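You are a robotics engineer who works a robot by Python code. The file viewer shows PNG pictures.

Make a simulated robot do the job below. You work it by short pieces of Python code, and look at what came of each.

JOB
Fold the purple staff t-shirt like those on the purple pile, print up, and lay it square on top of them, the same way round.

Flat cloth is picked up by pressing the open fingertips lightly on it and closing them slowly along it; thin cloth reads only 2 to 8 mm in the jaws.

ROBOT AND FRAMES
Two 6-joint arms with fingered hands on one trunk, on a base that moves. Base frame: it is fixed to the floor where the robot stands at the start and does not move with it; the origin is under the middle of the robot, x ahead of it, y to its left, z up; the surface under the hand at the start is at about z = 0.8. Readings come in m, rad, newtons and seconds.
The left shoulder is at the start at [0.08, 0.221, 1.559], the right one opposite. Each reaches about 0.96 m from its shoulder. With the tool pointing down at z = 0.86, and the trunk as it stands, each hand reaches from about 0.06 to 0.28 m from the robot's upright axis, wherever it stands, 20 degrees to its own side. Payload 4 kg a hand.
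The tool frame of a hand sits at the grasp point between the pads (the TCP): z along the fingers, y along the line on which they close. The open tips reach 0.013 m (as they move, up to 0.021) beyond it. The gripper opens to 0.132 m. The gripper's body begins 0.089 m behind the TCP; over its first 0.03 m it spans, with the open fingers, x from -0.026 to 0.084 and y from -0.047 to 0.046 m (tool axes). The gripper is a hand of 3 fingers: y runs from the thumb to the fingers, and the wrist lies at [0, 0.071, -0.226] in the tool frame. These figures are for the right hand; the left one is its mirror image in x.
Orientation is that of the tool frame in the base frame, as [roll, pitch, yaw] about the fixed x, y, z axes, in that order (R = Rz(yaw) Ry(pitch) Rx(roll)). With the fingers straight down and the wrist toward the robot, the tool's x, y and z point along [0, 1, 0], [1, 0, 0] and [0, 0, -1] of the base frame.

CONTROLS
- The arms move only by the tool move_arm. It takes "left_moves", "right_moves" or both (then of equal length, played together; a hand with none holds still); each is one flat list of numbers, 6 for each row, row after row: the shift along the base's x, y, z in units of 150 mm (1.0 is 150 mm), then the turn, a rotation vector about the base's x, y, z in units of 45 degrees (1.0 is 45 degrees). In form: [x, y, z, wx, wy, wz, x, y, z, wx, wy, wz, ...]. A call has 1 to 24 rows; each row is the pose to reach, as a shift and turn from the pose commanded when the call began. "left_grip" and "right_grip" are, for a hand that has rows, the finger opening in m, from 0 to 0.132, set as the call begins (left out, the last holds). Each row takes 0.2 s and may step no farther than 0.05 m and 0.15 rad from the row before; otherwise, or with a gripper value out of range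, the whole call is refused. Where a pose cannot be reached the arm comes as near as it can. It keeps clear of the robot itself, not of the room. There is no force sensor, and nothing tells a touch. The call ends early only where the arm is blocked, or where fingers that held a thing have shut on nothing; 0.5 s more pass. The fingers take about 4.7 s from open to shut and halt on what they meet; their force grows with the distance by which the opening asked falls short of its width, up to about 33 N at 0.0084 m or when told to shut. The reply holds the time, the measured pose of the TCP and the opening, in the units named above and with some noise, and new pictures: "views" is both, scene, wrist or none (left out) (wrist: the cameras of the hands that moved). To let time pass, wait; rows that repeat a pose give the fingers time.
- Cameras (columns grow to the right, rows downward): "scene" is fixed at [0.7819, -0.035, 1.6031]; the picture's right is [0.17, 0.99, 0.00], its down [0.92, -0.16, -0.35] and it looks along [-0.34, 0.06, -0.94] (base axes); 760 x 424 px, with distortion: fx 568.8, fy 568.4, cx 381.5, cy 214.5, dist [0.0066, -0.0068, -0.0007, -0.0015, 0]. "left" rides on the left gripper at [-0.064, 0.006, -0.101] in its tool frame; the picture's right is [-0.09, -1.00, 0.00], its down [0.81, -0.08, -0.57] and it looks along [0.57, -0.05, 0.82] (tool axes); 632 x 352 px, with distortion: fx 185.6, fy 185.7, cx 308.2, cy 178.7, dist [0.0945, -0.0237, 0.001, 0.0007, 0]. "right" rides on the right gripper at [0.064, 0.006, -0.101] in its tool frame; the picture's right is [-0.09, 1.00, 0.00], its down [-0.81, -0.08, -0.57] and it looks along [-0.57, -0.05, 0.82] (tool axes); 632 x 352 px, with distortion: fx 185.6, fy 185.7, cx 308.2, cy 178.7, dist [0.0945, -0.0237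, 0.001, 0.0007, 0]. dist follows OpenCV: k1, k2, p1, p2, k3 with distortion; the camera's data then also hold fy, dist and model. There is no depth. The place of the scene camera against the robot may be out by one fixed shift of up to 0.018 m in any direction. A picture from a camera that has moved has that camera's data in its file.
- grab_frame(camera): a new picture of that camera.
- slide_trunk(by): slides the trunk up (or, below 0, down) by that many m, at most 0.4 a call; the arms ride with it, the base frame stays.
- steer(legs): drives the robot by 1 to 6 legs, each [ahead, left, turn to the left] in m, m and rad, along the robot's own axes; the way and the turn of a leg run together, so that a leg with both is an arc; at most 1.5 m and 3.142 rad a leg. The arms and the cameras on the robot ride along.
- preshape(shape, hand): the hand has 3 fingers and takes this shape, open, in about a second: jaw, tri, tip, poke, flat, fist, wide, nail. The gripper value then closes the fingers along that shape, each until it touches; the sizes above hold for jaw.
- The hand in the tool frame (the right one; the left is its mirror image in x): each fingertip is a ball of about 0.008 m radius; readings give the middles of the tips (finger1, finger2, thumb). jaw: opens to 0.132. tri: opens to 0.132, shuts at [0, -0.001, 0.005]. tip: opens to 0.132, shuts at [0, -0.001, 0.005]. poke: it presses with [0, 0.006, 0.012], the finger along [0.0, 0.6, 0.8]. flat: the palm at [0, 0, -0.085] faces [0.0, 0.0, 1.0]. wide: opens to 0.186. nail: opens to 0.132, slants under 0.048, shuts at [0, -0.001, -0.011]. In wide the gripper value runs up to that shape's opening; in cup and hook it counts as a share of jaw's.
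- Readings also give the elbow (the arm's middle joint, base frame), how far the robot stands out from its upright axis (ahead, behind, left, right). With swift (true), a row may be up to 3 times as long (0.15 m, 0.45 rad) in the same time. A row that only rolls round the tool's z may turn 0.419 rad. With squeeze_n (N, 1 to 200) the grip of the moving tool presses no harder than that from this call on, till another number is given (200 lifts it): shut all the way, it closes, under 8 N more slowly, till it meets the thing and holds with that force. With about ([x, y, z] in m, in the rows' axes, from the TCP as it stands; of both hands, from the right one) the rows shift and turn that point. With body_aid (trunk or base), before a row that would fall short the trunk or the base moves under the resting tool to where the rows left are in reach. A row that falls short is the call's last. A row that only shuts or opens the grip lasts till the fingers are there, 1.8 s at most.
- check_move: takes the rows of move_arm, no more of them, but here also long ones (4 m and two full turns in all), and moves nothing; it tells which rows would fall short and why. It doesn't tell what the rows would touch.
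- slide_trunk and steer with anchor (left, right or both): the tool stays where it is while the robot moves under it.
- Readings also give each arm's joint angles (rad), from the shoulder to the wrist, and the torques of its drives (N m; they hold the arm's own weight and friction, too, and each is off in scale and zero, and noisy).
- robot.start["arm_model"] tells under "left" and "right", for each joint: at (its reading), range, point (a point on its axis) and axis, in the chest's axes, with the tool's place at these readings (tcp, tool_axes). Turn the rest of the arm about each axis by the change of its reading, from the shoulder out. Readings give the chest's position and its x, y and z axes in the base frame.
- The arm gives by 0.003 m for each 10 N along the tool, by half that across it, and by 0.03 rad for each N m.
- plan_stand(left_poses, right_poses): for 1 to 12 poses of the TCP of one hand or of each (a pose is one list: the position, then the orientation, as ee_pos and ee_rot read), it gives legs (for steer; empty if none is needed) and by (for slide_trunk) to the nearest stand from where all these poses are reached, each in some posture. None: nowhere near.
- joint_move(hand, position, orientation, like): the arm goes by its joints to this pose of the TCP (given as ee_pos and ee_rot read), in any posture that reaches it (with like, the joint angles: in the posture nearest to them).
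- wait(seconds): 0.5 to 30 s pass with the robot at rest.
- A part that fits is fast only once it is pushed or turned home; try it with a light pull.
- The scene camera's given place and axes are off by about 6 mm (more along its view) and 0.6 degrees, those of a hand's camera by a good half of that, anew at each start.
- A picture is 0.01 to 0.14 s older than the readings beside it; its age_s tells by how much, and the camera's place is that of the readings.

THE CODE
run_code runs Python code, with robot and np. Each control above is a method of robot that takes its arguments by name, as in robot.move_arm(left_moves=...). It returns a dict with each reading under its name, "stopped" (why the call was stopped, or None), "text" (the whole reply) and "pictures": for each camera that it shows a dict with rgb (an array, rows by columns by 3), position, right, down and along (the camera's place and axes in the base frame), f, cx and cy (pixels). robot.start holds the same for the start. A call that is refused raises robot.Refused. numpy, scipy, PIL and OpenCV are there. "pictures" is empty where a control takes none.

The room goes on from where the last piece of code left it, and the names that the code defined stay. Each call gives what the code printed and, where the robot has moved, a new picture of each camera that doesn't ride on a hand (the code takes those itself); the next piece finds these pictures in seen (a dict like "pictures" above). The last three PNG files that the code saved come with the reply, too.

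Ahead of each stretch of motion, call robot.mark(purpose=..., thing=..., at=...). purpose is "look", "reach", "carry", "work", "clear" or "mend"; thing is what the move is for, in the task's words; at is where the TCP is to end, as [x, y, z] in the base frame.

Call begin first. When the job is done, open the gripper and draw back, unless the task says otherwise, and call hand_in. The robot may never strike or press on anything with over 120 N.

Request:
begin()

```text
The code runs in /workdir/runs/start0.
time: 0.0
left_ee_pos: [0.5998, 0.2205, 0.9424]
left_ee_rot: [-3.14, 0.0, 1.571]
left_width: 0.132
left_shape: jaw
left_fingertips: [[-0.0117, 0.0746, 0.006], [0.012, 0.0741, 0.0043], [0.0002, -0.0749, 0.0037]]
left_joint angles: [0.0, 0.675, 0.0, 0.653, 0.002, -2.023, 0.0]
left_joint torques: [0.64, 15.26, 0.32, 5.67, 0.04, -0.52, 0.06]
left_elbow: [0.344, 0.221, 1.29]
right_ee_pos: [0.6, -0.2207, 0.9427]
right_ee_rot: [-3.14, 0.0, 1.571]
right_width: 0.132
right_shape: jaw
right_fingertips: [[0.0117, 0.0742, 0.0051], [-0.0121, 0.0739, 0.0047], [0.0001, -0.0751, 0.0038]]
right_joint angles: [0.0, 0.675, 0.0, 0.653, 0.0, -2.025, 0.0]
right_joint torques: [1.01, 19.66, -0.68, 5.91, -0.07, -0.63, -0.01]
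right_elbow: [0.344, -0.221, 1.29]
trunk travel left (down, up): [-0.811, 0.029]
robot x, y, heading: [0.0002, -0.0032, 0.003]
stands out: [0.73, 0.29, 0.29, 0.29]
chest position: [0.0056, -0.0, 1.5586]
chest axes: [[1.0, 0.0, -0.0036], [0.0, 1.0, 0.0], [0.0036, 0.0, 1.0]]
at 0 s; pictures: scene
```

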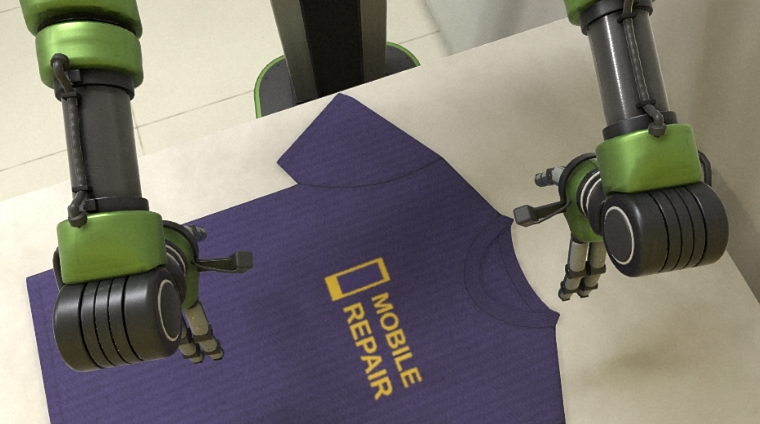

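```python
from PIL import Image
import cv2, json
print(robot.start.keys())
print({k:v for k,v in robot.start.items() if k not in('pictures','text')})
P={}
for c in ['scene','left','right']:
    r=robot.grab_frame(camera=c)
    p=r['pictures'][c]; P[c]=p
    print(c,{k:v for k,v in p.items() if k!='rgb'})
    im=Image.fromarray(p['rgb']); im.resize((im.width*2,im.height*2),Image.LANCZOS).save(c+'.png')
```

```text
dict_keys(['stopped', 'text', 'time', 'left_ee_pos', 'left_ee_rot', 'left_width', 'left_shape', 'left_fingertips', 'left_joint angles', 'left_joint torques', 'left_elbow', 'right_ee_pos', 'right_ee_rot', 'right_width', 'right_shape', 'right_fingertips', 'right_joint angles', 'right_joint torques', 'right_elbow', 'trunk travel left (down, up)', 'robot x, y, heading', 'stands out', 'chest position', 'chest axes', 'pictures', 'arm_model'])
{'stopped': None, 'time': 0.0, 'left_ee_pos': [0.5998, 0.2205, 0.9424], 'left_ee_rot': [-3.14, 0.0, 1.571], 'left_width': 0.132, 'left_shape': 'jaw', 'left_fingertips': [[-0.0117, 0.0746, 0.006], [0.012, 0.0741, 0.0043], [0.0002, -0.0749, 0.0037]], 'left_joint angles': [0.0, 0.675, 0.0, 0.653, 0.002, -2.023, 0.0], 'left_joint torques': [0.64, 15.26, 0.32, 5.67, 0.04, -0.52, 0.06], 'left_elbow': [0.344, 0.221, 1.29], 'right_ee_pos': [0.6, -0.2207, 0.9427], 'right_ee_rot': [-3.14, 0.0, 1.571], 'right_width': 0.132, 'right_shape': 'jaw', 'right_fingertips': [[0.0117, 0.0742, 0.0051], [-0.0121, 0.0739, 0.0047], [0.0001, -0.0751, 0.0038]], 'right_joint angles': [0.0, 0.675, 0.0, 0.653, 0.0, -2.025, 0.0], 'right_joint torques': [1.01, 19.66, -0.68, 5.91, -0.07, -0.63, -0.01], 'right_elbow': [0.344, -0.221, 1.29], 'trunk travel left (down, up)': [-0.811, 0.029], 'robot x, y, heading': [0.0002, -0.0032, 0.003], 'stands out': [0.73, 0.29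, 0.29, 0.29], 'chest position': [0.0056, -0.0, 1.5586], 'chest axes': [[1.0, 0.0, -0.0036], [0.0, 1.0, 0.0], [0.0036, 0.0, 1.0]], 'arm_model': {'left': {'at': [-0.00017, 0.67509, 0.0, 0.65206, 0.00105, -2.02353, 0.0007], 'range': [[-1.8675, 1.8675], [-1.15192, 2.16421], [0.0, 0.0], [0.03491, 2.56563], [-2.86234, 2.86234], [-2.00713, 2.00713], [-3.00197, 3.00197]], 'point': [[0.074, 0.2208, 0.104], [0.0744, 0.2208, 0.0004], [0.145, 0.2208, -0.0872], [0.3394, 0.2208, -0.2677], [0.4366, 0.2208, -0.3305], [0.6625, 0.2207, -0.3858], [0.6178, 0.2206, -0.4397]], 'axis': [[-0.0036, 0.0, 1.0], [-0.0002, -1.0, 0.0], [0.0, 0.0, 0.0], [-0.0002, -1.0, 0.0], [-0.9713, 0.0002, 0.2377], [0.0, -1.0, 0.001], [0.6386, 0.0008, 0.7695]], 'slides': [False, False, False, False, False, False, False], 'tcp': [0.5931, 0.2205, -0.6118], 'tool_axes': [[-0.0006, 1.0, -0.0006], [1.0, 0.0006, 0.0054], [0.0054, -0.0006, -1.0]]}, 'right': {'at': [0.0, 0.67544, 0.0, 0.65223, 0.00052, -2.02388, 0.0], 'range': [[-1.8675, 1.8675], [-1.15192, 2.16421], [0.0, 0.0], [0.03491, 2.56563], [-2.86234, 2.86234], [-2.00713, 2.00713], [-3.00197, 3.00197]], 'point': [[0.074, -0.2208, 0.104], [0.0744, -0.2208, 0.0004], [0.1451, -0.2208, -0.0871], [0.3395, -0.2208, -0.2676], [0.4368, -0.2208, -0.3304], [0.6627, -0.2208, -0.3855], [0.618, -0.2208, -0.4394]], 'axis': [[0.0036, 0.0, -1.0], [0.0001, -1.0, 0.0], [0.0, 0.0, 0.0], [0.0001, -1.0, 0.0], [0.9715, 0.0001, -0.2372], [0.0, -1.0, -0.0004], [-0.6385, 0.0004, -0.7696]], 'slides': [False, False, False, False, False, False, False], 'tcp': [0.5933, -0.2207, -0.6115], 'tool_axes': [[0.0001, 1.0, 0.0004], [1.0, -0.0001, 0.0056], [0.0056, 0.0004, -1.0]]}}}
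scene {'position': array([ 0.7819, -0.035 ,  1.6031]), 'right': array([0.168 , 0.9858, 0.    ]), 'down': array([ 0.9237, -0.1575, -0.3493]), 'along': array([-0.3444,  0.0587, -0.937 ]), 'f': 568.8, 'cx': 381.5, 'cy': 214.5, 'fy': 568.4, 'dist': array([ 0.0066, -0.0068, -0.0007, -0.0015,  0.    ]), 'model': 'radial', 'age_s': 0.106}
left {'position': array([0.6073, 0.1564, 1.0426]), 'right': array([-0.9954, -0.0957,  0.0028]), 'down': array([-0.0767,  0.8149,  0.5745]), 'along': array([-0.0573,  0.5716, -0.8185]), 'f': 185.6, 'cx': 308.2, 'cy': 178.7, 'fy': 185.7, 'dist': array([ 0.0945, -0.0237,  0.001 ,  0.0007,  0.    ]), 'model': 'radial', 'age_s': 0.035}
right {'position': array([ 0.6062, -0.157 ,  1.0439]), 'right': array([ 0.9959, -0.0905, -0.0026]), 'down': array([-0.0725, -0.8146,  0.5755]), 'along': array([-0.0542, -0.573 , -0.8178]), 'f': 185.6, 'cx': 308.2, 'cy': 178.7, 'fy': 185.7, 'dist': array([ 0.0945, -0.0237,  0.001 ,  0.0007,  0.    ]), 'model': 'radial', 'age_s': 0.034}
at 0 s; pictures: scene.png, left.png, right.png
```

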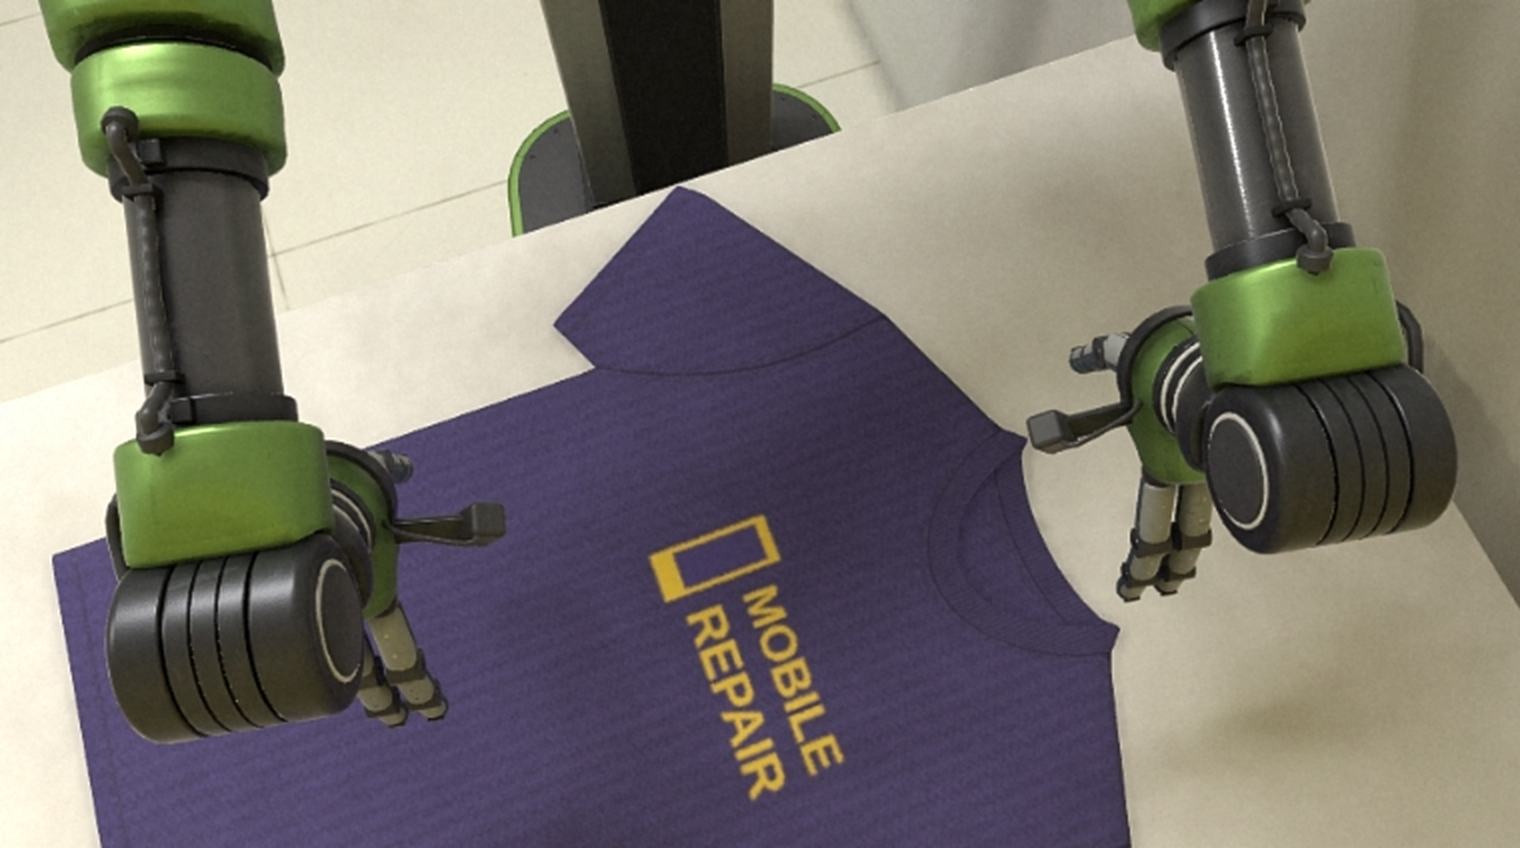

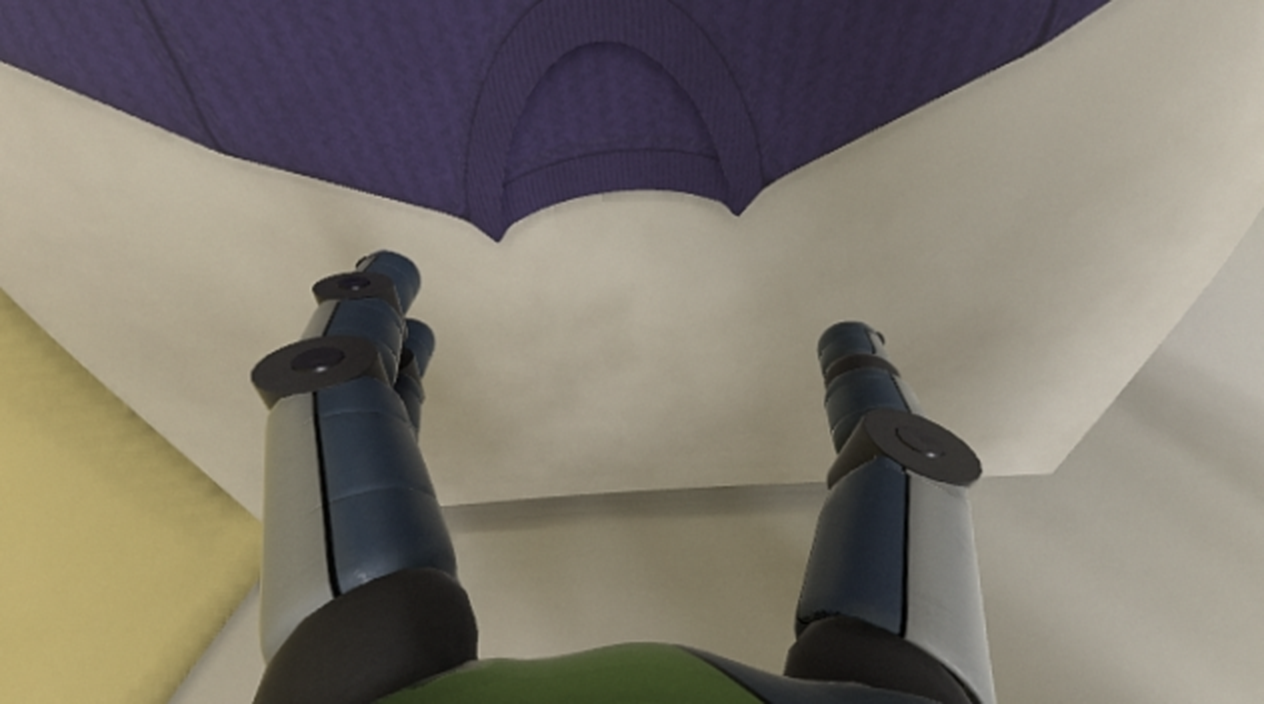

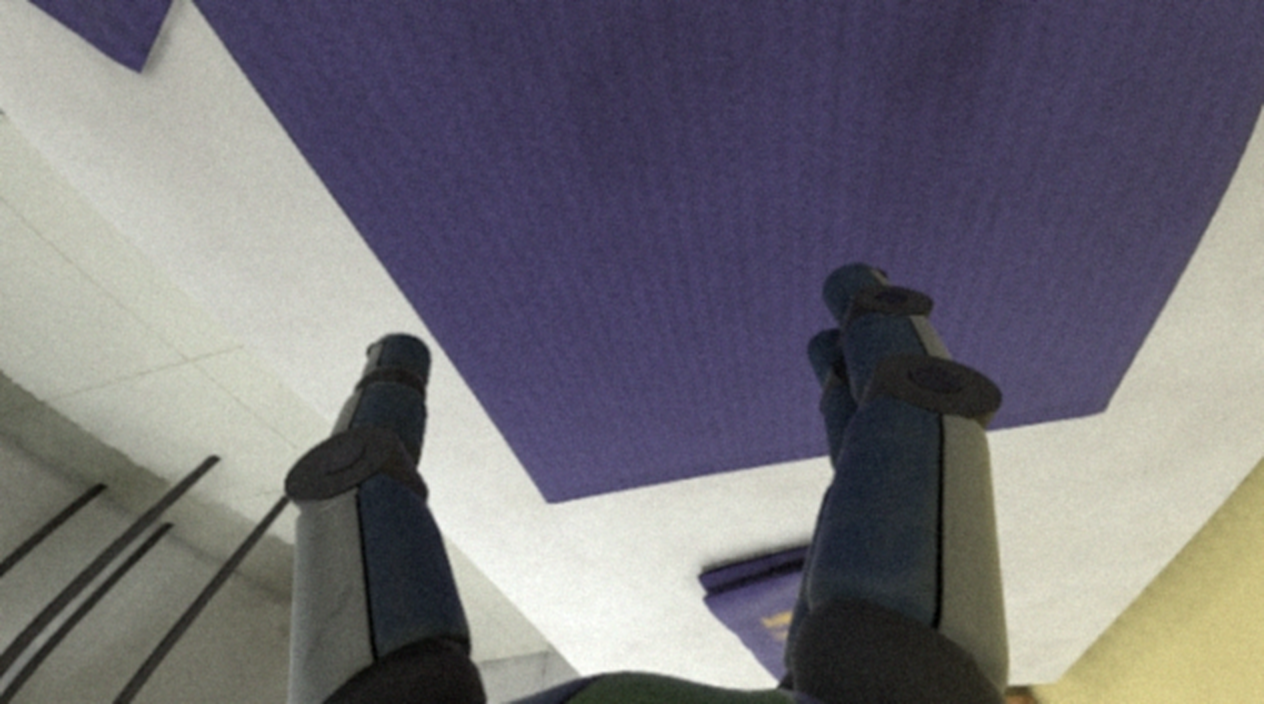

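```python
def Kd(p):
    return np.array([[p['f'],0,p['cx']],[0,p.get('fy',p['f']),p['cy']],[0,0,1.]]), np.array(p.get('dist',[0]*5),float)
def Rc(p): return np.array([p['right'],p['down'],p['along']],float)
def proj(p,X):
    X=np.asarray(X,float).reshape(-1,3)
    c=(X-np.array(p['position']))@Rc(p).T
    K,d=Kd(p)
    x=c[:,0]/c[:,2]; y=c[:,1]/c[:,2]; r2=x*x+y*y
    k=1+d[0]*r2+d[1]*r2**2+d[4]*r2**3
    xd=x*k+2*d[2]*x*y+d[3]*(r2+2*x*x); yd=y*k+d[2]*(r2+2*y*y)+2*d[3]*x*y
    uv=np.stack([K[0,0]*xd+K[0,2],K[1,1]*yd+K[1,2]],1)
    bad=(c[:,2]<=0.01)|(r2>4.4)
    uv[bad]=-1e4
    return uv
def ray(p,uv):
    K,d=Kd(p)
    n=cv2.undistortPointsIter(np.asarray(uv,float).reshape(-1,1,2),K,d,None,None,(3,100,1e-9)).reshape(-1,2)
    return np.c_[n,np.ones(len(n))]@Rc(p)
def bp(p,uv,z=0.8):
    D=ray(p,uv); o=np.array(p['position'])
    return o+D*((z-o[2])/D[:,2])[:,None]
def ortho(p,z=0.8,xr=(0.1,1.3),yr=(-1.2,0.7),res=0.0015,grid=0.1):
    # picture: up=+x, left=+y
    xs=np.arange(xr[1],xr[0],-res); ys=np.arange(yr[1],yr[0],-res)
    Y,X=np.meshgrid(ys,xs)
    uv=proj(p,np.stack([X.ravel(),Y.ravel(),np.full(X.size,z)],1)).astype(np.float32)
    im=cv2.remap(np.ascontiguousarray(p['rgb']),uv[:,0].reshape(X.shape),uv[:,1].reshape(X.shape),cv2.INTER_CUBIC)
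    if grid:
        ov=im.copy()
        for gx in np.arange(np.ceil(xr[0]/grid)*grid,xr[1],grid):
            v=int(round((xr[1]-gx)/res)); cv2.line(ov,(0,v),(im.shape[1],v),(0,255,255),1); cv2.putText(im,'%.2f'%gx,(2,v-2),0,0.4,(255,0,0),1);cv2.putText(ov,'%.2f'%gx,(2,v-2),0,0.4,(255,0,0),1)
        for gy in np.arange(np.ceil(yr[0]/grid)*grid,yr[1],grid):
            u=int(round((yr[1]-gy)/res)); cv2.line(ov,(u,0),(u,im.shape[0]),(0,255,255),1); cv2.putText(im,'%.2f'%gy,(u+2,12),0,0.4,(255,0,0),1);cv2.putText(ov,'%.2f'%gy,(u+2,12),0,0.4,(255,0,0),1)
        im=cv2.addWeighted(im,0.75,ov,0.25,0)
    return im
def save(im,n): Image.fromarray(im).save(n)
for c in P: save(ortho(P[c]),'o_'+c+'.png')
```

```text
at 0 s; pictures: o_scene.png, o_left.png, o_right.png
```

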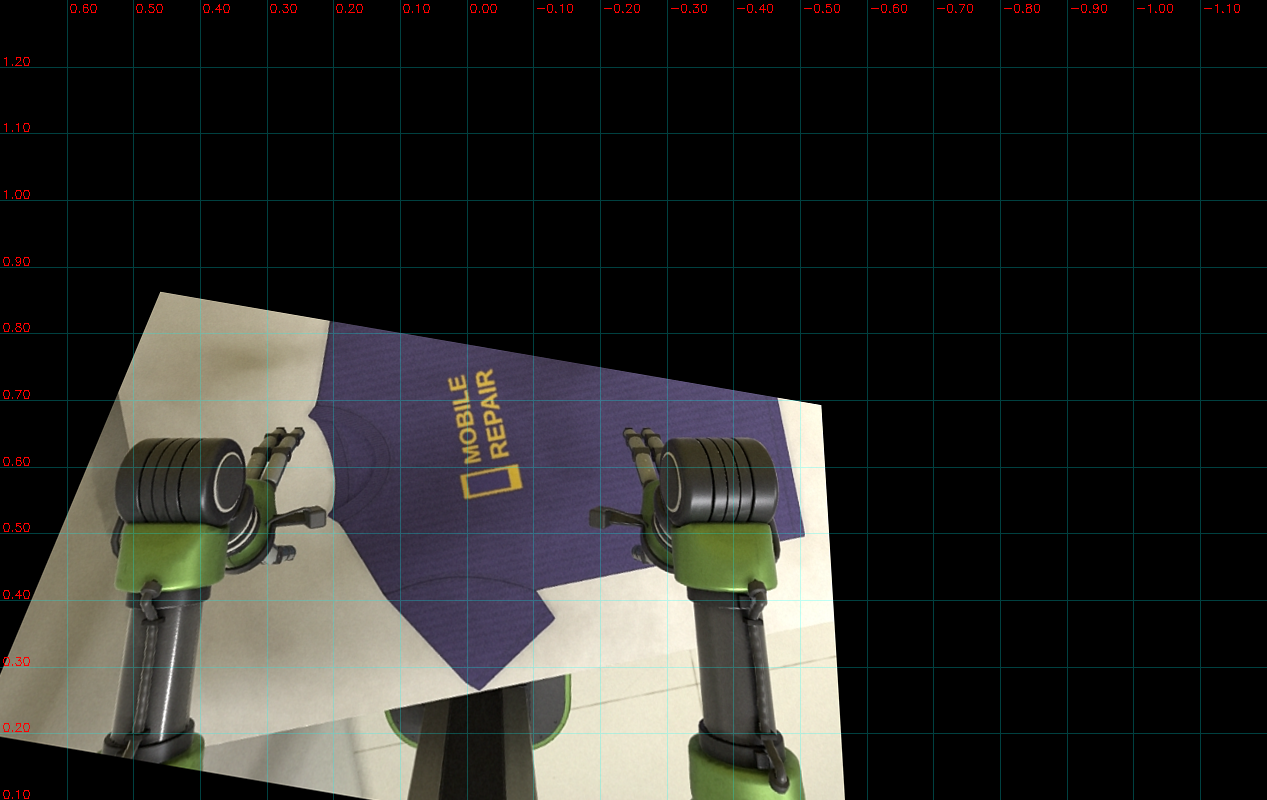

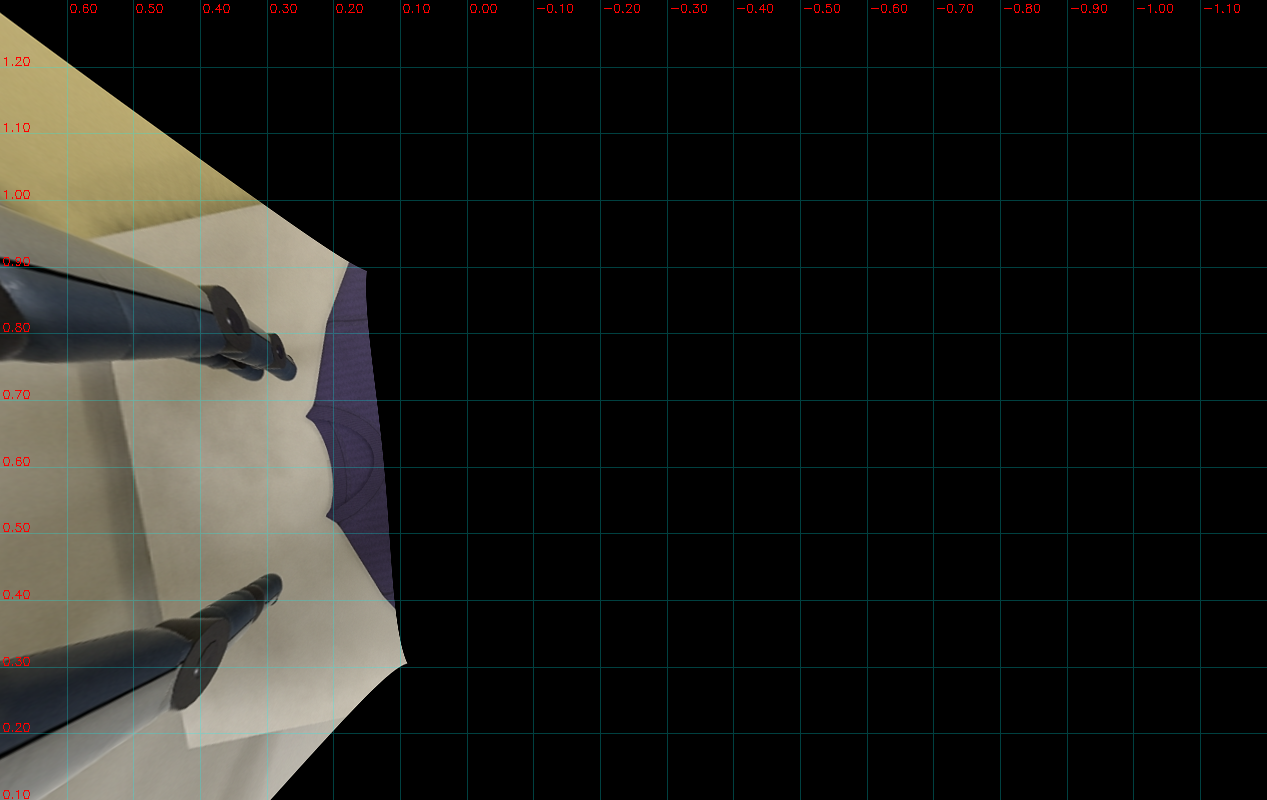

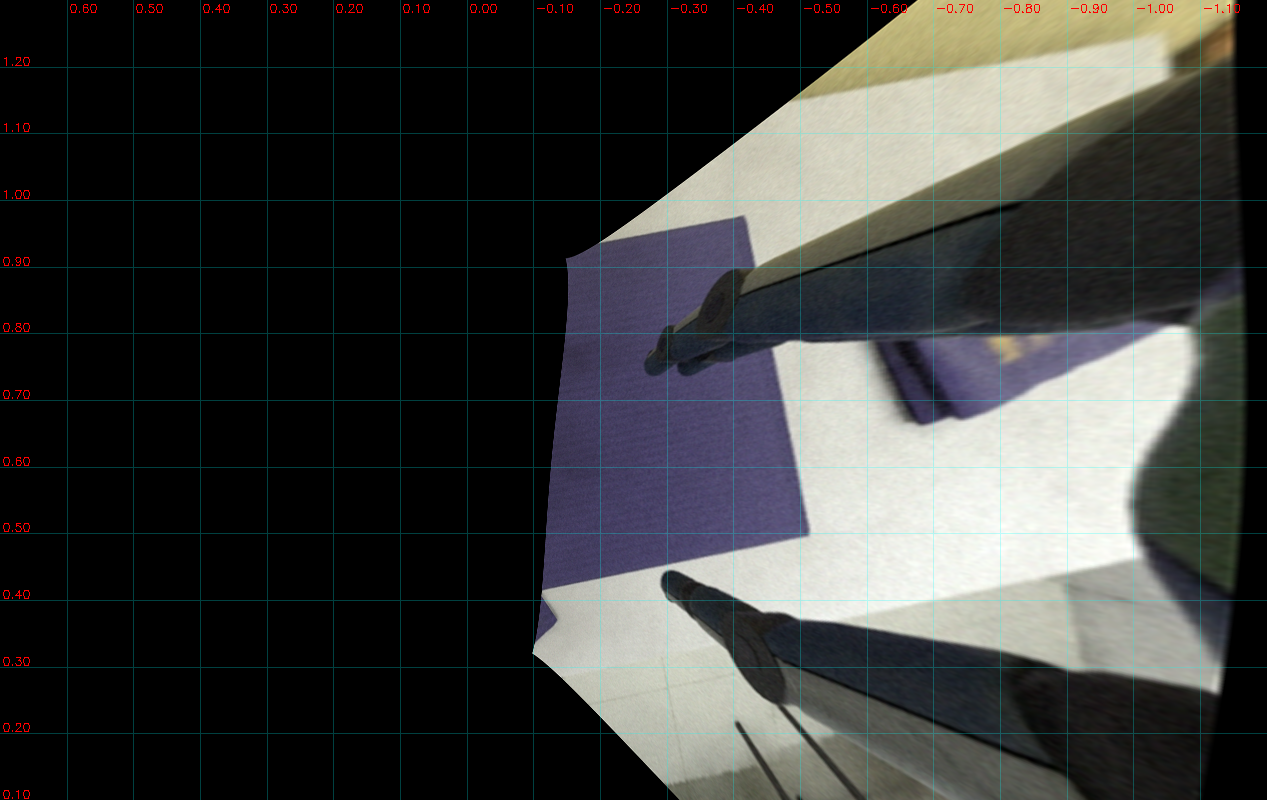

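```python
from scipy.spatial.transform import Rotation as Rot
print('stool legs',bp(P['right'],[(108,229),(52,243),(84,262),(143,248)],0.0).round(2))
save(ortho(P['right'],z=0.0,xr=(-1.6,1.0),yr=(-2.6,0.2),res=0.003,grid=0.2),'floor.png')
AM=robot.start['arm_model']
def fk(h,q):
    m=AM[h]; R=np.eye(3); t=np.zeros(3); pts=[]
    for i in range(7):
        a=np.array(m['axis'][i],float); p=np.array(m['point'][i],float)
        pts.append(R@p+t)
        if np.linalg.norm(a)<.5: continue
        Ri=Rot.from_rotvec(a/np.linalg.norm(a)*(q[i]-m['at'][i])).as_matrix()
        t=R@(p-Ri@p)+t; R=R@Ri
    return R@np.array(m['tcp'])+t, R@np.array(m['tool_axes']).T, pts
# analytic IK in an upright chest frame
L1=np.hypot(0.3394-0.0744,0.2681); L2=np.hypot(0.6625-0.3394,0.3858-0.2677)
def Rz(a): return Rot.from_euler('z',a).as_matrix()
def Ry(a): return Rot.from_euler('y',a).as_matrix()
def Rx(a): return Rot.from_euler('x',a).as_matrix()
print(L1,L2)
for h in AM:
    print(h,fk(h,AM[h]['at'])[0], fk(h,[0]*7)[2], fk(h,[0]*7)[:2])
print(bp(P['scene'],np.array([(681,186),(555,325),(595,368),(52,555),(888,318),(1026,438),(1120,627),(1113,652),(1003,428),(1130,845),(697,190)])/2).round(3))
```

```text
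stool legs [[-1.07 -1.23  0.  ]
 [-1.6  -1.34  0.  ]
 [-1.55 -1.62  0.  ]
 [-0.95 -1.49  0.  ]]
0.3769649983751807 0.344007587125633
left [ 0.5931  0.2205 -0.6118] [array([0.074 , 0.2208, 0.104 ]), array([0.0744, 0.2208, 0.0004]), array([ 0.07476678,  0.22081404, -0.11210771]), array([ 0.11371863,  0.2208516 , -0.37450886]), array([ 0.07622224,  0.22087209, -0.48398809]), array([ 0.07705225,  0.22081712, -0.71655682]), array([ 0.07733371,  0.22076793, -0.78657988])] (array([ 0.16877732,  0.2207643 , -0.93445339]), array([[ 4.43972991e-05,  7.63705218e-01,  6.45587718e-01],
       [ 1.00000035e+00,  3.99140741e-05, -1.23061921e-04],
       [-1.19364886e-04,  6.45587994e-01, -7.63705443e-01]]))
right [ 0.5933 -0.2207 -0.6115] [array([ 0.074 , -0.2208,  0.104 ]), array([ 0.0744, -0.2208,  0.0004]), array([ 0.07486797, -0.22080702, -0.11209232]), array([ 0.11372798, -0.22082258, -0.37450708]), array([ 0.07619875, -0.22083606, -0.48406385]), array([ 0.077102  , -0.22085853, -0.71658483]), array([ 0.07737151, -0.22088022, -0.78660787])] (array([ 0.16878994, -0.22083047, -0.93449695]), array([[-1.30958887e-04,  7.63686877e-01,  6.45611128e-01],
       [ 1.00000007e+00,  6.25670778e-05,  1.32050906e-04],
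       [ 6.14681189e-05,  6.45611121e-01, -7.63686960e-01]]))
[[ 0.266 -0.015  0.8  ]
 [ 0.374 -0.13   0.8  ]
 [ 0.416 -0.103  0.8  ]
 [ 0.497 -0.506  0.8  ]
 [ 0.412  0.127  0.8  ]
 [ 0.527  0.209  0.8  ]
 [ 0.677  0.239  0.8  ]
 [ 0.693  0.23   0.8  ]
 [ 0.516  0.194  0.8  ]
 [ 0.818  0.206  0.8  ]
 [ 0.272 -0.003  0.8  ]]
at 0 s; pictures: floor.png
```

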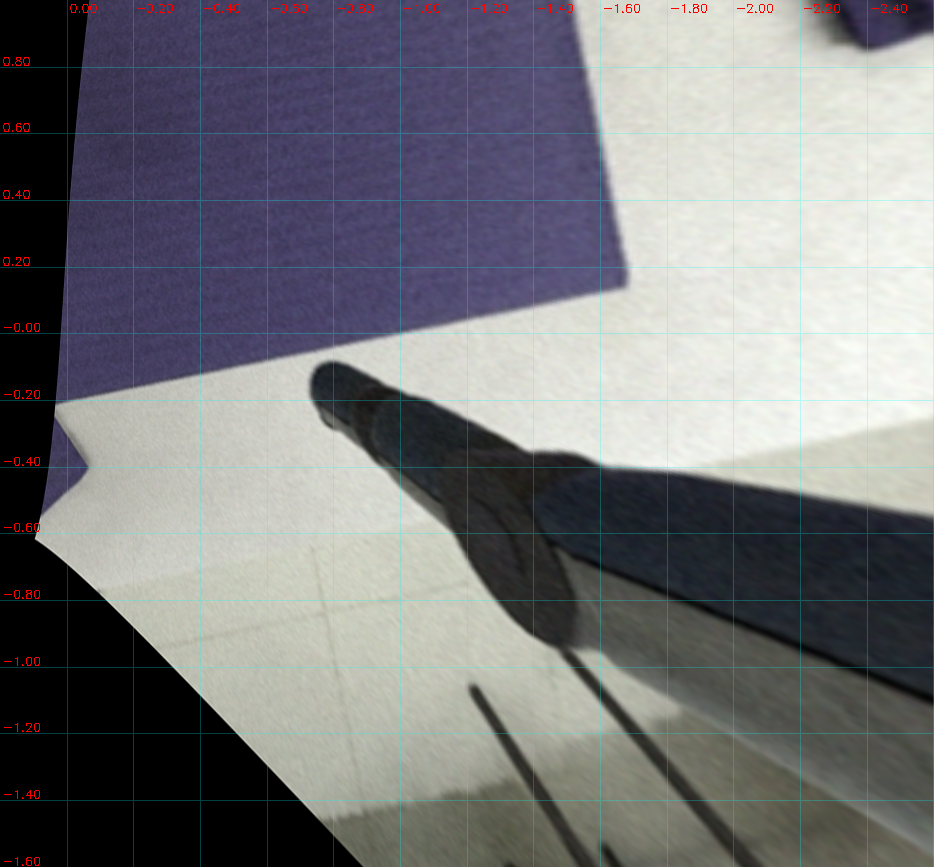

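```python
_,R0,pp=fk('left',[0]*7); t0=fk('left',[0]*7)[0]
Woff=R0.T@(pp[5]-t0); print('wrist in tool',Woff)
a1=np.arctan2(pp[3][0]-pp[1][0],-(pp[3][2]-pp[1][2])); a2=np.arctan2(pp[5][0]-pp[3][0],-(pp[5][2]-pp[3][2]))
RNG=np.array(AM['left']['range'])
def ik(h,pos,R,base=(0,0,0),cz=1.5586):
    B=Rz(base[2]); s=1 if h=='left' else -1
    p=B.T@(np.array(pos)-np.array([base[0],base[1],cz]))-np.array([0.004,0,0]); R=B.T@R
    W=p+R@Woff-np.array([0.0744,s*0.2208,0.0004])
    yaw=np.arctan2(W[1],W[0]); r=np.hypot(W[0],W[1]); d=np.hypot(r,W[2])
    if d>L1+L2-1e-4: return [(-(d-L1-L2)*10-0.001,None)]
    el=np.arccos((d*d-L1*L1-L2*L2)/(2*L1*L2))
    th=np.arctan2(r,-W[2])-np.arctan2(L2*np.sin(el),L1+L2*np.cos(el))
    q1=th-a1; q3=el+a1-a2
    M=(Rz(yaw)@Ry(-(q1+q3))).T@R@R0.T
    out=[]
    for sg in (-1,1):
        b=sg*np.arccos(np.clip(M[2,2],-1,1))  # Rz(a)Ry(b)Rz(c)
        a=np.arctan2(sg*M[1,2],sg*M[0,2]); c=np.arctan2(sg*M[2,1],-sg*M[2,0])
        q=np.array([s*yaw,q1,0,q3,s*a,-b,s*c])
        mg=np.minimum(q-RNG[:,0],RNG[:,1]-q); mg[2]=9
        out.append((mg.min(),q))
    return sorted(out,key=lambda x:-x[0])
RD=np.array([[0,1,0],[1,0,0],[0,0,-1.]]).T
print(ik('left',[0.6,0.2205,0.9424],RD))
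TH=np.radians(10.8)
V=np.array([np.cos(TH),np.sin(TH),0]); U=np.array([np.sin(TH),-np.cos(TH),0])
def uv2(u,v,z=0.8): return u*U+v*V+np.array([0,0,z])
def toUV(p): p=np.atleast_2d(p); return np.c_[p[:,:2]@U[:2],p[:,:2]@V[:2]]
print(toUV(np.array([[0.266,-0.015],[0.374,-0.13],[0.416,-0.103],[0.497,-0.506],[0.412,0.127],[0.527,0.209],[0.677,0.239],[0.818,0.206],[0.975,-0.417],[0.66,-0.67],[1.0,0.3],[1.15,-0.49],[1.25,-1.04],[0.18,0.42]])).round(3))
np.set_printoptions(precision=3,suppress=True,linewidth=200)
for cz in (1.5586,1.45,1.35,1.25):
  for vb in (0,0.08):
    b=uv2(0.25,vb); base=(b[0],b[1],TH)
    print('cz',cz,'vb',vb)
    for yaw in (0,90,180,270):
        R=Rz(TH+np.radians(yaw))@RD
        print('  yaw',yaw,[ (v,z,round(ik('right',uv2(0.58,v,z),R,base,cz)[0][0],2)) for v,z in ((0.76,0.81),(0.51,0.81),(0.51,1.08),(0.76,1.08))])
```

```text
wrist in tool [ 2.27432681e-05  7.06204964e-02 -2.25625380e-01]
[(np.float64(0.025308104709977908), array([-4.68164667e-04,  7.13273482e-01,  0.00000000e+00,  5.66761568e-01,
        1.99488440e-04, -1.98182190e+00,  4.86027639e-04])), (np.float64(-0.279053165149592), array([-4.68164667e-04,  7.13273482e-01,  0.00000000e+00,  5.66761568e-01,
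       -3.14139317e+00,  1.98182190e+00, -3.14110663e+00]))]
[[ 0.065  0.258]
 [ 0.198  0.343]
 [ 0.179  0.389]
 [ 0.59   0.393]
 [-0.048  0.428]
 [-0.107  0.557]
 [-0.108  0.71 ]
 [-0.049  0.842]
 [ 0.592  0.88 ]
 [ 0.782  0.523]
 [-0.107  1.039]
 [ 0.697  1.038]
 [ 1.256  1.033]
 [-0.379  0.256]]
cz 1.5586 vb 0
  yaw 0 [(0.76, 0.81, np.float64(-2.02)), (0.51, 0.81, np.float64(-0.13)), (0.51, 1.08, np.float64(-0.58)), (0.76, 1.08, np.float64(-0.8))]
  yaw 90 [(0.76, 0.81, np.float64(-1.39)), (0.51, 0.81, np.float64(0.8)), (0.51, 1.08, np.float64(0.17)), (0.76, 1.08, np.float64(-0.07))]
  yaw 180 [(0.76, 0.81, np.float64(-0.91)), (0.51, 0.81, np.float64(0.39)), (0.51, 1.08, np.float64(0.13)), (0.76, 1.08, np.float64(0.07))]
  yaw 270 [(0.76, 0.81, np.float64(-1.57)), (0.51, 0.81, np.float64(0.58)), (0.51, 1.08, np.float64(-0.11)), (0.76, 1.08, np.float64(-0.28))]
cz 1.5586 vb 0.08
  yaw 0 [(0.76, 0.81, np.float64(-1.38)), (0.51, 0.81, np.float64(0.17)), (0.51, 1.08, np.float64(-0.65)), (0.76, 1.08, np.float64(-0.06))]
  yaw 90 [(0.76, 0.81, np.float64(-0.77)), (0.51, 0.81, np.float64(0.76)), (0.51, 1.08, np.float64(0.15)), (0.76, 1.08, np.float64(0.35))]
  yaw 180 [(0.76, 0.81, np.float64(-0.33)), (0.51, 0.81, np.float64(0.5)), (0.51, 1.08, np.float64(0.2)), (0.76, 1.08, np.float64(0.07))]
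  yaw 270 [(0.76, 0.81, np.float64(-0.97)), (0.51, 0.81, np.float64(0.44)), (0.51, 1.08, np.float64(-0.21)), (0.76, 1.08, np.float64(0.18))]
cz 1.45 vb 0
  yaw 0 [(0.76, 0.81, np.float64(-1.45)), (0.51, 0.81, np.float64(-0.11)), (0.51, 1.08, np.float64(-0.83)), (0.76, 1.08, np.float64(-0.53))]
  yaw 90 [(0.76, 0.81, np.float64(-0.78)), (0.51, 0.81, np.float64(0.52)), (0.51, 1.08, np.float64(-0.05)), (0.76, 1.08, np.float64(0.35))]
  yaw 180 [(0.76, 0.81, np.float64(-0.26)), (0.51, 0.81, np.float64(0.24)), (0.51, 1.08, np.float64(0.07)), (0.76, 1.08, np.float64(0.03))]
  yaw 270 [(0.76, 0.81, np.float64(-0.97)), (0.51, 0.81, np.float64(0.24)), (0.51, 1.08, np.float64(-0.3)), (0.76, 1.08, np.float64(0.3))]
cz 1.45 vb 0.08
  yaw 0 [(0.76, 0.81, np.float64(-0.77)), (0.51, 0.81, np.float64(-0.2)), (0.51, 1.08, np.float64(-0.91)), (0.76, 1.08, np.float64(-0.43))]
  yaw 90 [(0.76, 0.81, np.float64(-0.11)), (0.51, 0.81, np.float64(0.51)), (0.51, 1.08, np.float64(-0.09)), (0.76, 1.08, np.float64(0.15))]
  yaw 180 [(0.76, 0.81, np.float64(0.18)), (0.51, 0.81, np.float64(0.33)), (0.51, 1.08, np.float64(0.11)), (0.76, 1.08, np.float64(0.03))]
  yaw 270 [(0.76, 0.81, np.float64(-0.32)), (0.51, 0.81, np.float64(0.15)), (0.51, 1.08, np.float64(-0.4)), (0.76, 1.08, np.float64(-0.03))]
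cz 1.35 vb 0
  yaw 0 [(0.76, 0.81, np.float64(-1.02)), (0.51, 0.81, np.float64(-0.41)), (0.51, 1.08, np.float64(-0.99)), (0.76, 1.08, np.float64(-0.41))]
  yaw 90 [(0.76, 0.81, np.float64(-0.31)), (0.51, 0.81, np.float64(0.3)), (0.51, 1.08, np.float64(-0.21)), (0.76, 1.08, np.float64(0.19))]
  yaw 180 [(0.76, 0.81, np.float64(0.11)), (0.51, 0.81, np.float64(0.17)), (0.51, 1.08, np.float64(0.01)), (0.76, 1.08, np.float64(0.01))]
  yaw 270 [(0.76, 0.81, np.float64(-0.51)), (0.51, 0.81, np.float64(0.01)), (0.51, 1.08, np.float64(-0.43)), (0.76, 1.08, np.float64(0.08))]
cz 1.35 vb 0.08
  yaw 0 [(0.76, 0.81, np.float64(-0.29)), (0.51, 0.81, np.float64(-0.48)), (0.51, 1.08, np.float64(-0.95)), (0.76, 1.08, np.float64(-0.63))]
  yaw 90 [(0.76, 0.81, np.float64(0.49)), (0.51, 0.81, np.float64(0.29)), (0.51, 1.08, np.float64(-0.28)), (0.76, 1.08, np.float64(-0.0))]
  yaw 180 [(0.76, 0.81, np.float64(0.1)), (0.51, 0.81, np.float64(0.24)), (0.51, 1.08, np.float64(-0.07)), (0.76, 1.08, np.float64(0.0))]
  yaw 270 [(0.76, 0.81, np.float64(0.34)), (0.51, 0.81, np.float64(-0.08)), (0.51, 1.08, np.float64(-0.51)), (0.76, 1.08, np.float64(-0.17))]
cz 1.25 vb 0
  yaw 0 [(0.76, 0.81, np.float64(-0.69)), (0.51, 0.81, np.float64(-0.67)), (0.51, 1.08, np.float64(-0.93)), (0.76, 1.08, np.float64(-0.41))]
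  yaw 90 [(0.76, 0.81, np.float64(0.42)), (0.51, 0.81, np.float64(0.09)), (0.51, 1.08, np.float64(-0.33)), (0.76, 1.08, np.float64(0.08))]
  yaw 180 [(0.76, 0.81, np.float64(0.05)), (0.51, 0.81, np.float64(0.11)), (0.51, 1.08, np.float64(-0.21)), (0.76, 1.08, np.float64(-0.01))]
  yaw 270 [(0.76, 0.81, np.float64(-0.16)), (0.51, 0.81, np.float64(-0.19)), (0.51, 1.08, np.float64(-0.49)), (0.76, 1.08, np.float64(-0.02))]
cz 1.25 vb 0.08
  yaw 0 [(0.76, 0.81, np.float64(-0.2)), (0.51, 0.81, np.float64(-0.75)), (0.51, 1.08, np.float64(-0.77)), (0.76, 1.08, np.float64(-0.77))]
  yaw 90 [(0.76, 0.81, np.float64(0.27)), (0.51, 0.81, np.float64(0.06)), (0.51, 1.08, np.float64(-0.4)), (0.76, 1.08, np.float64(-0.11))]
  yaw 180 [(0.76, 0.81, np.float64(0.06)), (0.51, 0.81, np.float64(0.17)), (0.51, 1.08, np.float64(-0.38)), (0.76, 1.08, np.float64(-0.02))]
  yaw 270 [(0.76, 0.81, np.float64(0.1)), (0.51, 0.81, np.float64(-0.28)), (0.51, 1.08, np.float64(-0.52)), (0.76, 1.08, np.float64(-0.27))]
at 0 s; pictures: none, as the robot has not moved
```

```python
def Rax(ax,deg): return Rot.from_rotvec(np.array(ax,float)/np.linalg.norm(ax)*np.radians(deg)).as_matrix()
def toolR(yaw,fwd=0,side=0):
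    # yaw rel. to the table; fwd: fingers point away from robot; side: fingers point to +u
    return Rax(U,fwd)@Rax(V,-side)@Rz(TH+np.radians(yaw))@RD
print(toolR(180,30)[:,2],toolR(180,0,30)[:,2]@U)
b=uv2(0.255,0); base=(b[0],b[1],TH)
for cz in (1.5586,1.5,1.44):
  print('cz',cz)
  for side in (-15,0,15):
    print(' side',side)
    for (v,z,f) in ((0.51,0.82,0),(0.62,1.10,0),(0.62,1.10,25),(0.49,0.95,25),(0.37,0.82,0),(0.37,0.82,30),(0.62,0.82,0),(0.38,1.10,0),(0.38,1.1,25),(0.66,0.82,0)):
        s=ik('right',uv2(0.575,v,z),toolR(180,f,side),base,cz)
        print('   ',v,z,f,[(round(m,2),None if q is None else q.round(2).tolist()) for m,q in s[:1]])
for z in (0.15,0.25,0.3): print(z,bp(P['scene'],[(256,117),(256,90),(283,55),(386,43),(421,66)],z).round(2).tolist())
im=Image.fromarray(P['right']['rgb']).crop((330,250,460,352)); im.resize((1170,918),Image.BICUBIC).save('z.png')
```

```text
[ 0.491  0.094 -0.866] 0.5
cz 1.5586
 side -15
    0.51 0.82 0 [(np.float64(0.6), [0.41, 0.13, 0.0, 1.09, 0.71, -0.74, 2.41])]
    0.62 1.1 0 [(np.float64(0.14), [0.32, 0.35, 0.0, 1.61, -2.73, 1.34, -0.19])]
    0.62 1.1 25 [(np.float64(0.42), [0.39, 0.11, 0.0, 1.79, -2.44, 0.95, -0.47])]
    0.49 0.95 25 [(np.float64(0.88), [0.55, -0.2, 0.0, 1.69, 1.09, -0.81, 2.11])]
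    0.37 0.82 0 [(np.float64(0.77), [0.62, -0.21, 0.0, 1.45, 0.76, -0.89, 2.23])]
    0.37 0.82 30 [(np.float64(0.86), [0.91, -0.29, 0.0, 1.29, -1.62, 1.03, -1.81])]
    0.62 0.82 0 [(np.float64(0.29), [0.32, 0.6, 0.0, 0.32, -2.16, 0.49, -1.02])]
    0.38 1.1 0 [(np.float64(0.28), [0.6, -0.2, 0.0, 2.28, -2.59, 1.56, -0.36])]
    0.38 1.1 25 [(np.float64(0.26), [0.83, -0.44, 0.0, 2.31, -2.15, 1.24, -0.81])]
    0.66 0.82 0 [(np.float64(-0.26), None)]
 side 0
    0.51 0.82 0 [(np.float64(0.33), [0.27, 0.06, 0.0, 1.2, 0.31, -0.59, 2.67])]
    0.62 1.1 0 [(np.float64(0.06), [0.21, 0.32, 0.0, 1.68, 0.14, -1.31, 2.95])]
    0.62 1.1 25 [(np.float64(0.18), [0.25, 0.06, 0.0, 1.87, 0.31, -0.83, 2.82])]
    0.49 0.95 25 [(np.float64(0.71), [0.37, -0.28, 0.0, 1.78, 0.76, -0.5, 2.29])]
    0.37 0.82 0 [(np.float64(0.57), [0.42, -0.29, 0.0, 1.54, 0.46, -0.64, 2.44])]
    0.37 0.82 30 [(np.float64(0.75), [0.7, -0.4, 0.0, 1.39, -1.39, 0.66, -2.08])]
    0.62 0.82 0 [(np.float64(0.33), [0.21, 0.44, 0.0, 0.65, 0.33, -0.42, 2.68])]
    0.38 1.1 0 [(np.float64(0.2), [0.41, -0.27, 0.0, 2.37, 0.26, -1.44, 2.79])]
    0.38 1.1 25 [(np.float64(0.17), [0.61, -0.56, 0.0, 2.4, -2.43, 0.92, -0.77])]
    0.66 0.82 0 [(np.float64(-0.1), None)]
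 side 15
    0.51 0.82 0 [(np.float64(-0.02), [0.11, 0.04, 0.0, 1.2, 2.89, 0.51, -0.03])]
    0.62 1.1 0 [(np.float64(0.05), [0.09, 0.29, 0.0, 1.7, -0.15, -1.27, 2.95])]
    0.62 1.1 25 [(np.float64(-0.03), [0.11, 0.04, 0.0, 1.88, -0.15, -0.76, 3.04])]
    0.49 0.95 25 [(np.float64(-0.08), [0.16, -0.31, 0.0, 1.78, -0.18, -0.31, 3.08])]
    0.37 0.82 0 [(np.float64(0.02), [0.18, -0.33, 0.0, 1.54, -0.17, -0.48, 2.98])]
    0.37 0.82 30 [(np.float64(0.07), [0.32, -0.45, 0.0, 1.39, 2.79, -0.32, 0.06])]
    0.62 0.82 0 [(np.float64(0.12), [0.09, 0.42, 0.0, 0.65, 2.74, 0.37, 0.14])]
    0.38 1.1 0 [(np.float64(0.14), [0.17, -0.33, 0.0, 2.39, -0.09, -1.32, 2.86])]
    0.38 1.1 25 [(np.float64(0.15), [0.27, -0.64, 0.0, 2.41, 0.09, -0.61, 2.79])]
    0.66 0.82 0 [(np.float64(-0.1), None)]
cz 1.5
 side -15
    0.51 0.82 0 [(np.float64(0.43), [0.41, 0.06, 0.0, 1.35, 0.6, -0.9, 2.57])]
    0.62 1.1 0 [(np.float64(0.13), [0.32, 0.41, 0.0, 1.71, -2.74, 1.48, -0.13])]
    0.62 1.1 25 [(np.float64(0.36), [0.39, 0.16, 0.0, 1.91, -2.51, 1.08, -0.35])]
    0.49 0.95 25 [(np.float64(0.69), [0.55, -0.22, 0.0, 1.87, 0.96, -0.9, 2.31])]
    0.37 0.82 0 [(np.float64(0.63), [0.62, -0.27, 0.0, 1.68, 0.68, -1.02, 2.37])]
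    0.37 0.82 30 [(np.float64(0.77), [0.91, -0.38, 0.0, 1.56, -1.73, 1.05, -1.61])]
    0.62 0.82 0 [(np.float64(0.43), [0.32, 0.39, 0.0, 0.9, 0.61, -0.75, 2.57])]
    0.38 1.1 0 [(np.float64(0.17), [0.6, -0.12, 0.0, 2.39, -2.58, 1.73, -0.25])]
    0.38 1.1 25 [(np.float64(0.12), [0.83, -0.38, 0.0, 2.45, -2.19, 1.35, -0.64])]
    0.66 0.82 0 [(np.float64(0.51), [0.3, 0.56, 0.0, 0.61, 0.69, -0.64, 2.49])]
 side 0
    0.51 0.82 0 [(np.float64(0.25), [0.27, 0.0, 0.0, 1.44, 0.25, -0.77, 2.76])]
    0.62 1.1 0 [(np.float64(0.03), [0.21, 0.38, 0.0, 1.78, 0.13, -1.47, 2.97])]
    0.62 1.1 25 [(np.float64(0.12), [0.25, 0.11, 0.0, 1.99, 0.28, -1.0, 2.88])]
    0.49 0.95 25 [(np.float64(0.52), [0.37, -0.3, 0.0, 1.96, 0.59, -0.64, 2.48])]
    0.37 0.82 0 [(np.float64(0.46), [0.42, -0.35, 0.0, 1.76, 0.38, -0.8, 2.54])]
    0.37 0.82 30 [(np.float64(0.66), [0.7, -0.5, 0.0, 1.65, -1.6, 0.65, -1.81])]
    0.62 0.82 0 [(np.float64(0.19), [0.21, 0.32, 0.0, 1.03, 0.22, -0.67, 2.81])]
    0.38 1.1 0 [(np.float64(0.09), [0.41, -0.18, 0.0, 2.48, 0.26, -1.64, 2.84])]
    0.38 1.1 25 [(np.float64(0.02), [0.61, -0.51, 0.0, 2.55, -2.51, 1.07, -0.62])]
    0.66 0.82 0 [(np.float64(0.2), [0.19, 0.47, 0.0, 0.79, 0.23, -0.58, 2.8])]
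 side 15
    0.51 0.82 0 [(np.float64(-0.03), [0.11, -0.02, 0.0, 1.45, -0.19, -0.7, 3.03])]
    0.62 1.1 0 [(np.float64(0.08), [0.09, 0.35, 0.0, 1.8, -0.14, -1.42, 2.93])]
    0.62 1.1 25 [(np.float64(-0.0), [0.11, 0.09, 0.0, 2.0, -0.13, -0.93, 3.0])]
    0.49 0.95 25 [(np.float64(-0.01), [0.16, -0.33, 0.0, 1.96, -0.12, -0.47, 3.01])]
    0.37 0.82 0 [(np.float64(0.07), [0.18, -0.39, 0.0, 1.77, -0.13, -0.65, 2.94])]
    0.37 0.82 30 [(np.float64(0.38), [0.32, -0.55, 0.0, 1.65, 2.48, -0.18, 0.37])]
    0.62 0.82 0 [(np.float64(-0.03), [0.09, 0.3, 0.0, 1.03, 2.9, 0.62, -0.03])]
    0.38 1.1 0 [(np.float64(0.06), [0.17, -0.24, 0.0, 2.51, -0.08, -1.53, 2.84])]
    0.38 1.1 25 [(np.float64(-0.0), [0.27, -0.6, 0.0, 2.57, 0.07, -0.81, 2.81])]
    0.66 0.82 0 [(np.float64(0.01), [0.08, 0.45, 0.0, 0.8, 2.85, 0.54, 0.02])]
cz 1.44
 side -15
    0.51 0.82 0 [(np.float64(0.31), [0.41, 0.03, 0.0, 1.56, 0.53, -1.05, 2.69])]
    0.62 1.1 0 [(np.float64(0.12), [0.32, 0.49, 0.0, 1.78, -2.74, 1.62, -0.07])]
    0.62 1.1 25 [(np.float64(0.31), [0.39, 0.23, 0.0, 2.0, -2.55, 1.21, -0.24])]
    0.49 0.95 25 [(np.float64(0.53), [0.55, -0.21, 0.0, 2.04, -2.28, 1.0, -0.66])]
    0.37 0.82 0 [(np.float64(0.51), [0.62, -0.29, 0.0, 1.88, 0.62, -1.16, 2.49])]
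    0.37 0.82 30 [(np.float64(0.71), [0.91, -0.45, 0.0, 1.79, -1.82, 1.08, -1.42])]
    0.62 0.82 0 [(np.float64(0.28), [0.32, 0.33, 0.0, 1.17, 0.51, -0.93, 2.73])]
    0.38 1.1 0 [(np.float64(0.08), [0.6, 0.02, 0.0, 2.48, -2.55, 1.92, -0.13])]
    0.38 1.1 25 [(np.float64(-0.01), [0.83, -0.28, 0.0, 2.57, -2.22, 1.48, -0.45])]
    0.66 0.82 0 [(np.float64(0.29), [0.3, 0.46, 0.0, 0.97, 0.53, -0.86, 2.71])]
 side 0
    0.51 0.82 0 [(np.float64(0.19), [0.27, -0.02, 0.0, 1.64, 0.21, -0.95, 2.81])]
    0.62 1.1 0 [(np.float64(0.01), [0.21, 0.47, 0.0, 1.84, 0.13, -1.62, 2.99])]
    0.62 1.1 25 [(np.float64(0.07), [0.25, 0.19, 0.0, 2.08, 0.25, -1.16, 2.93])]
    0.49 0.95 25 [(np.float64(0.38), [0.37, -0.29, 0.0, 2.13, 0.49, -0.79, 2.62])]
    0.37 0.82 0 [(np.float64(0.39), [0.42, -0.37, 0.0, 1.96, 0.33, -0.96, 2.62])]
    0.37 0.82 30 [(np.float64(0.59), [0.7, -0.57, 0.0, 1.88, -1.8, 0.67, -1.55])]
    0.62 0.82 0 [(np.float64(0.13), [0.21, 0.28, 0.0, 1.27, 0.18, -0.86, 2.87])]
    0.38 1.1 0 [(np.float64(-0.01), [0.41, -0.03, 0.0, 2.57, 0.27, -1.87, 2.91])]
    0.38 1.1 25 [(np.float64(-0.11), [0.61, -0.4, 0.0, 2.68, -2.57, 1.27, -0.47])]
    0.66 0.82 0 [(np.float64(0.13), [0.19, 0.4, 0.0, 1.09, 0.17, -0.8, 2.87])]
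 side 15
    0.51 0.82 0 [(np.float64(0.01), [0.11, -0.05, 0.0, 1.65, -0.16, -0.88, 2.99])]
    0.62 1.1 0 [(np.float64(0.1), [0.09, 0.43, 0.0, 1.87, -0.14, -1.57, 2.9])]
    0.62 1.1 25 [(np.float64(0.02), [0.11, 0.17, 0.0, 2.1, -0.11, -1.11, 2.98])]
    0.49 0.95 25 [(np.float64(0.02), [0.16, -0.32, 0.0, 2.13, -0.09, -0.65, 2.98])]
    0.37 0.82 0 [(np.float64(0.1), [0.18, -0.42, 0.0, 1.97, -0.11, -0.81, 2.91])]
    0.37 0.82 30 [(np.float64(0.53), [0.32, -0.62, 0.0, 1.88, -1.69, 0.11, -1.72])]
    0.62 0.82 0 [(np.float64(-0.04), [0.09, 0.25, 0.0, 1.28, -0.2, -0.81, 3.04])]
    0.38 1.1 0 [(np.float64(-0.04), [0.17, -0.1, 0.0, 2.61, -0.08, -1.77, 2.82])]
    0.38 1.1 25 [(np.float64(-0.15), [0.27, -0.5, 0.0, 2.71, 0.06, -1.05, 2.83])]
    0.66 0.82 0 [(np.float64(-0.06), [0.08, 0.38, 0.0, 1.1, -0.21, -0.76, 3.07])]
0.15 [[-0.11, -0.25, 0.15], [-0.2, -0.24, 0.15], [-0.31, -0.15, 0.15], [-0.3, 0.16, 0.15], [-0.2, 0.25, 0.15]]
0.25 [[-0.05, -0.24, 0.25], [-0.14, -0.23, 0.25], [-0.24, -0.14, 0.25], [-0.23, 0.15, 0.25], [-0.14, 0.23, 0.25]]
0.3 [[-0.02, -0.23, 0.3], [-0.1, -0.22, 0.3], [-0.2, -0.14, 0.3], [-0.19, 0.14, 0.3], [-0.1, 0.22, 0.3]]
at 0 s; pictures: z.png
```

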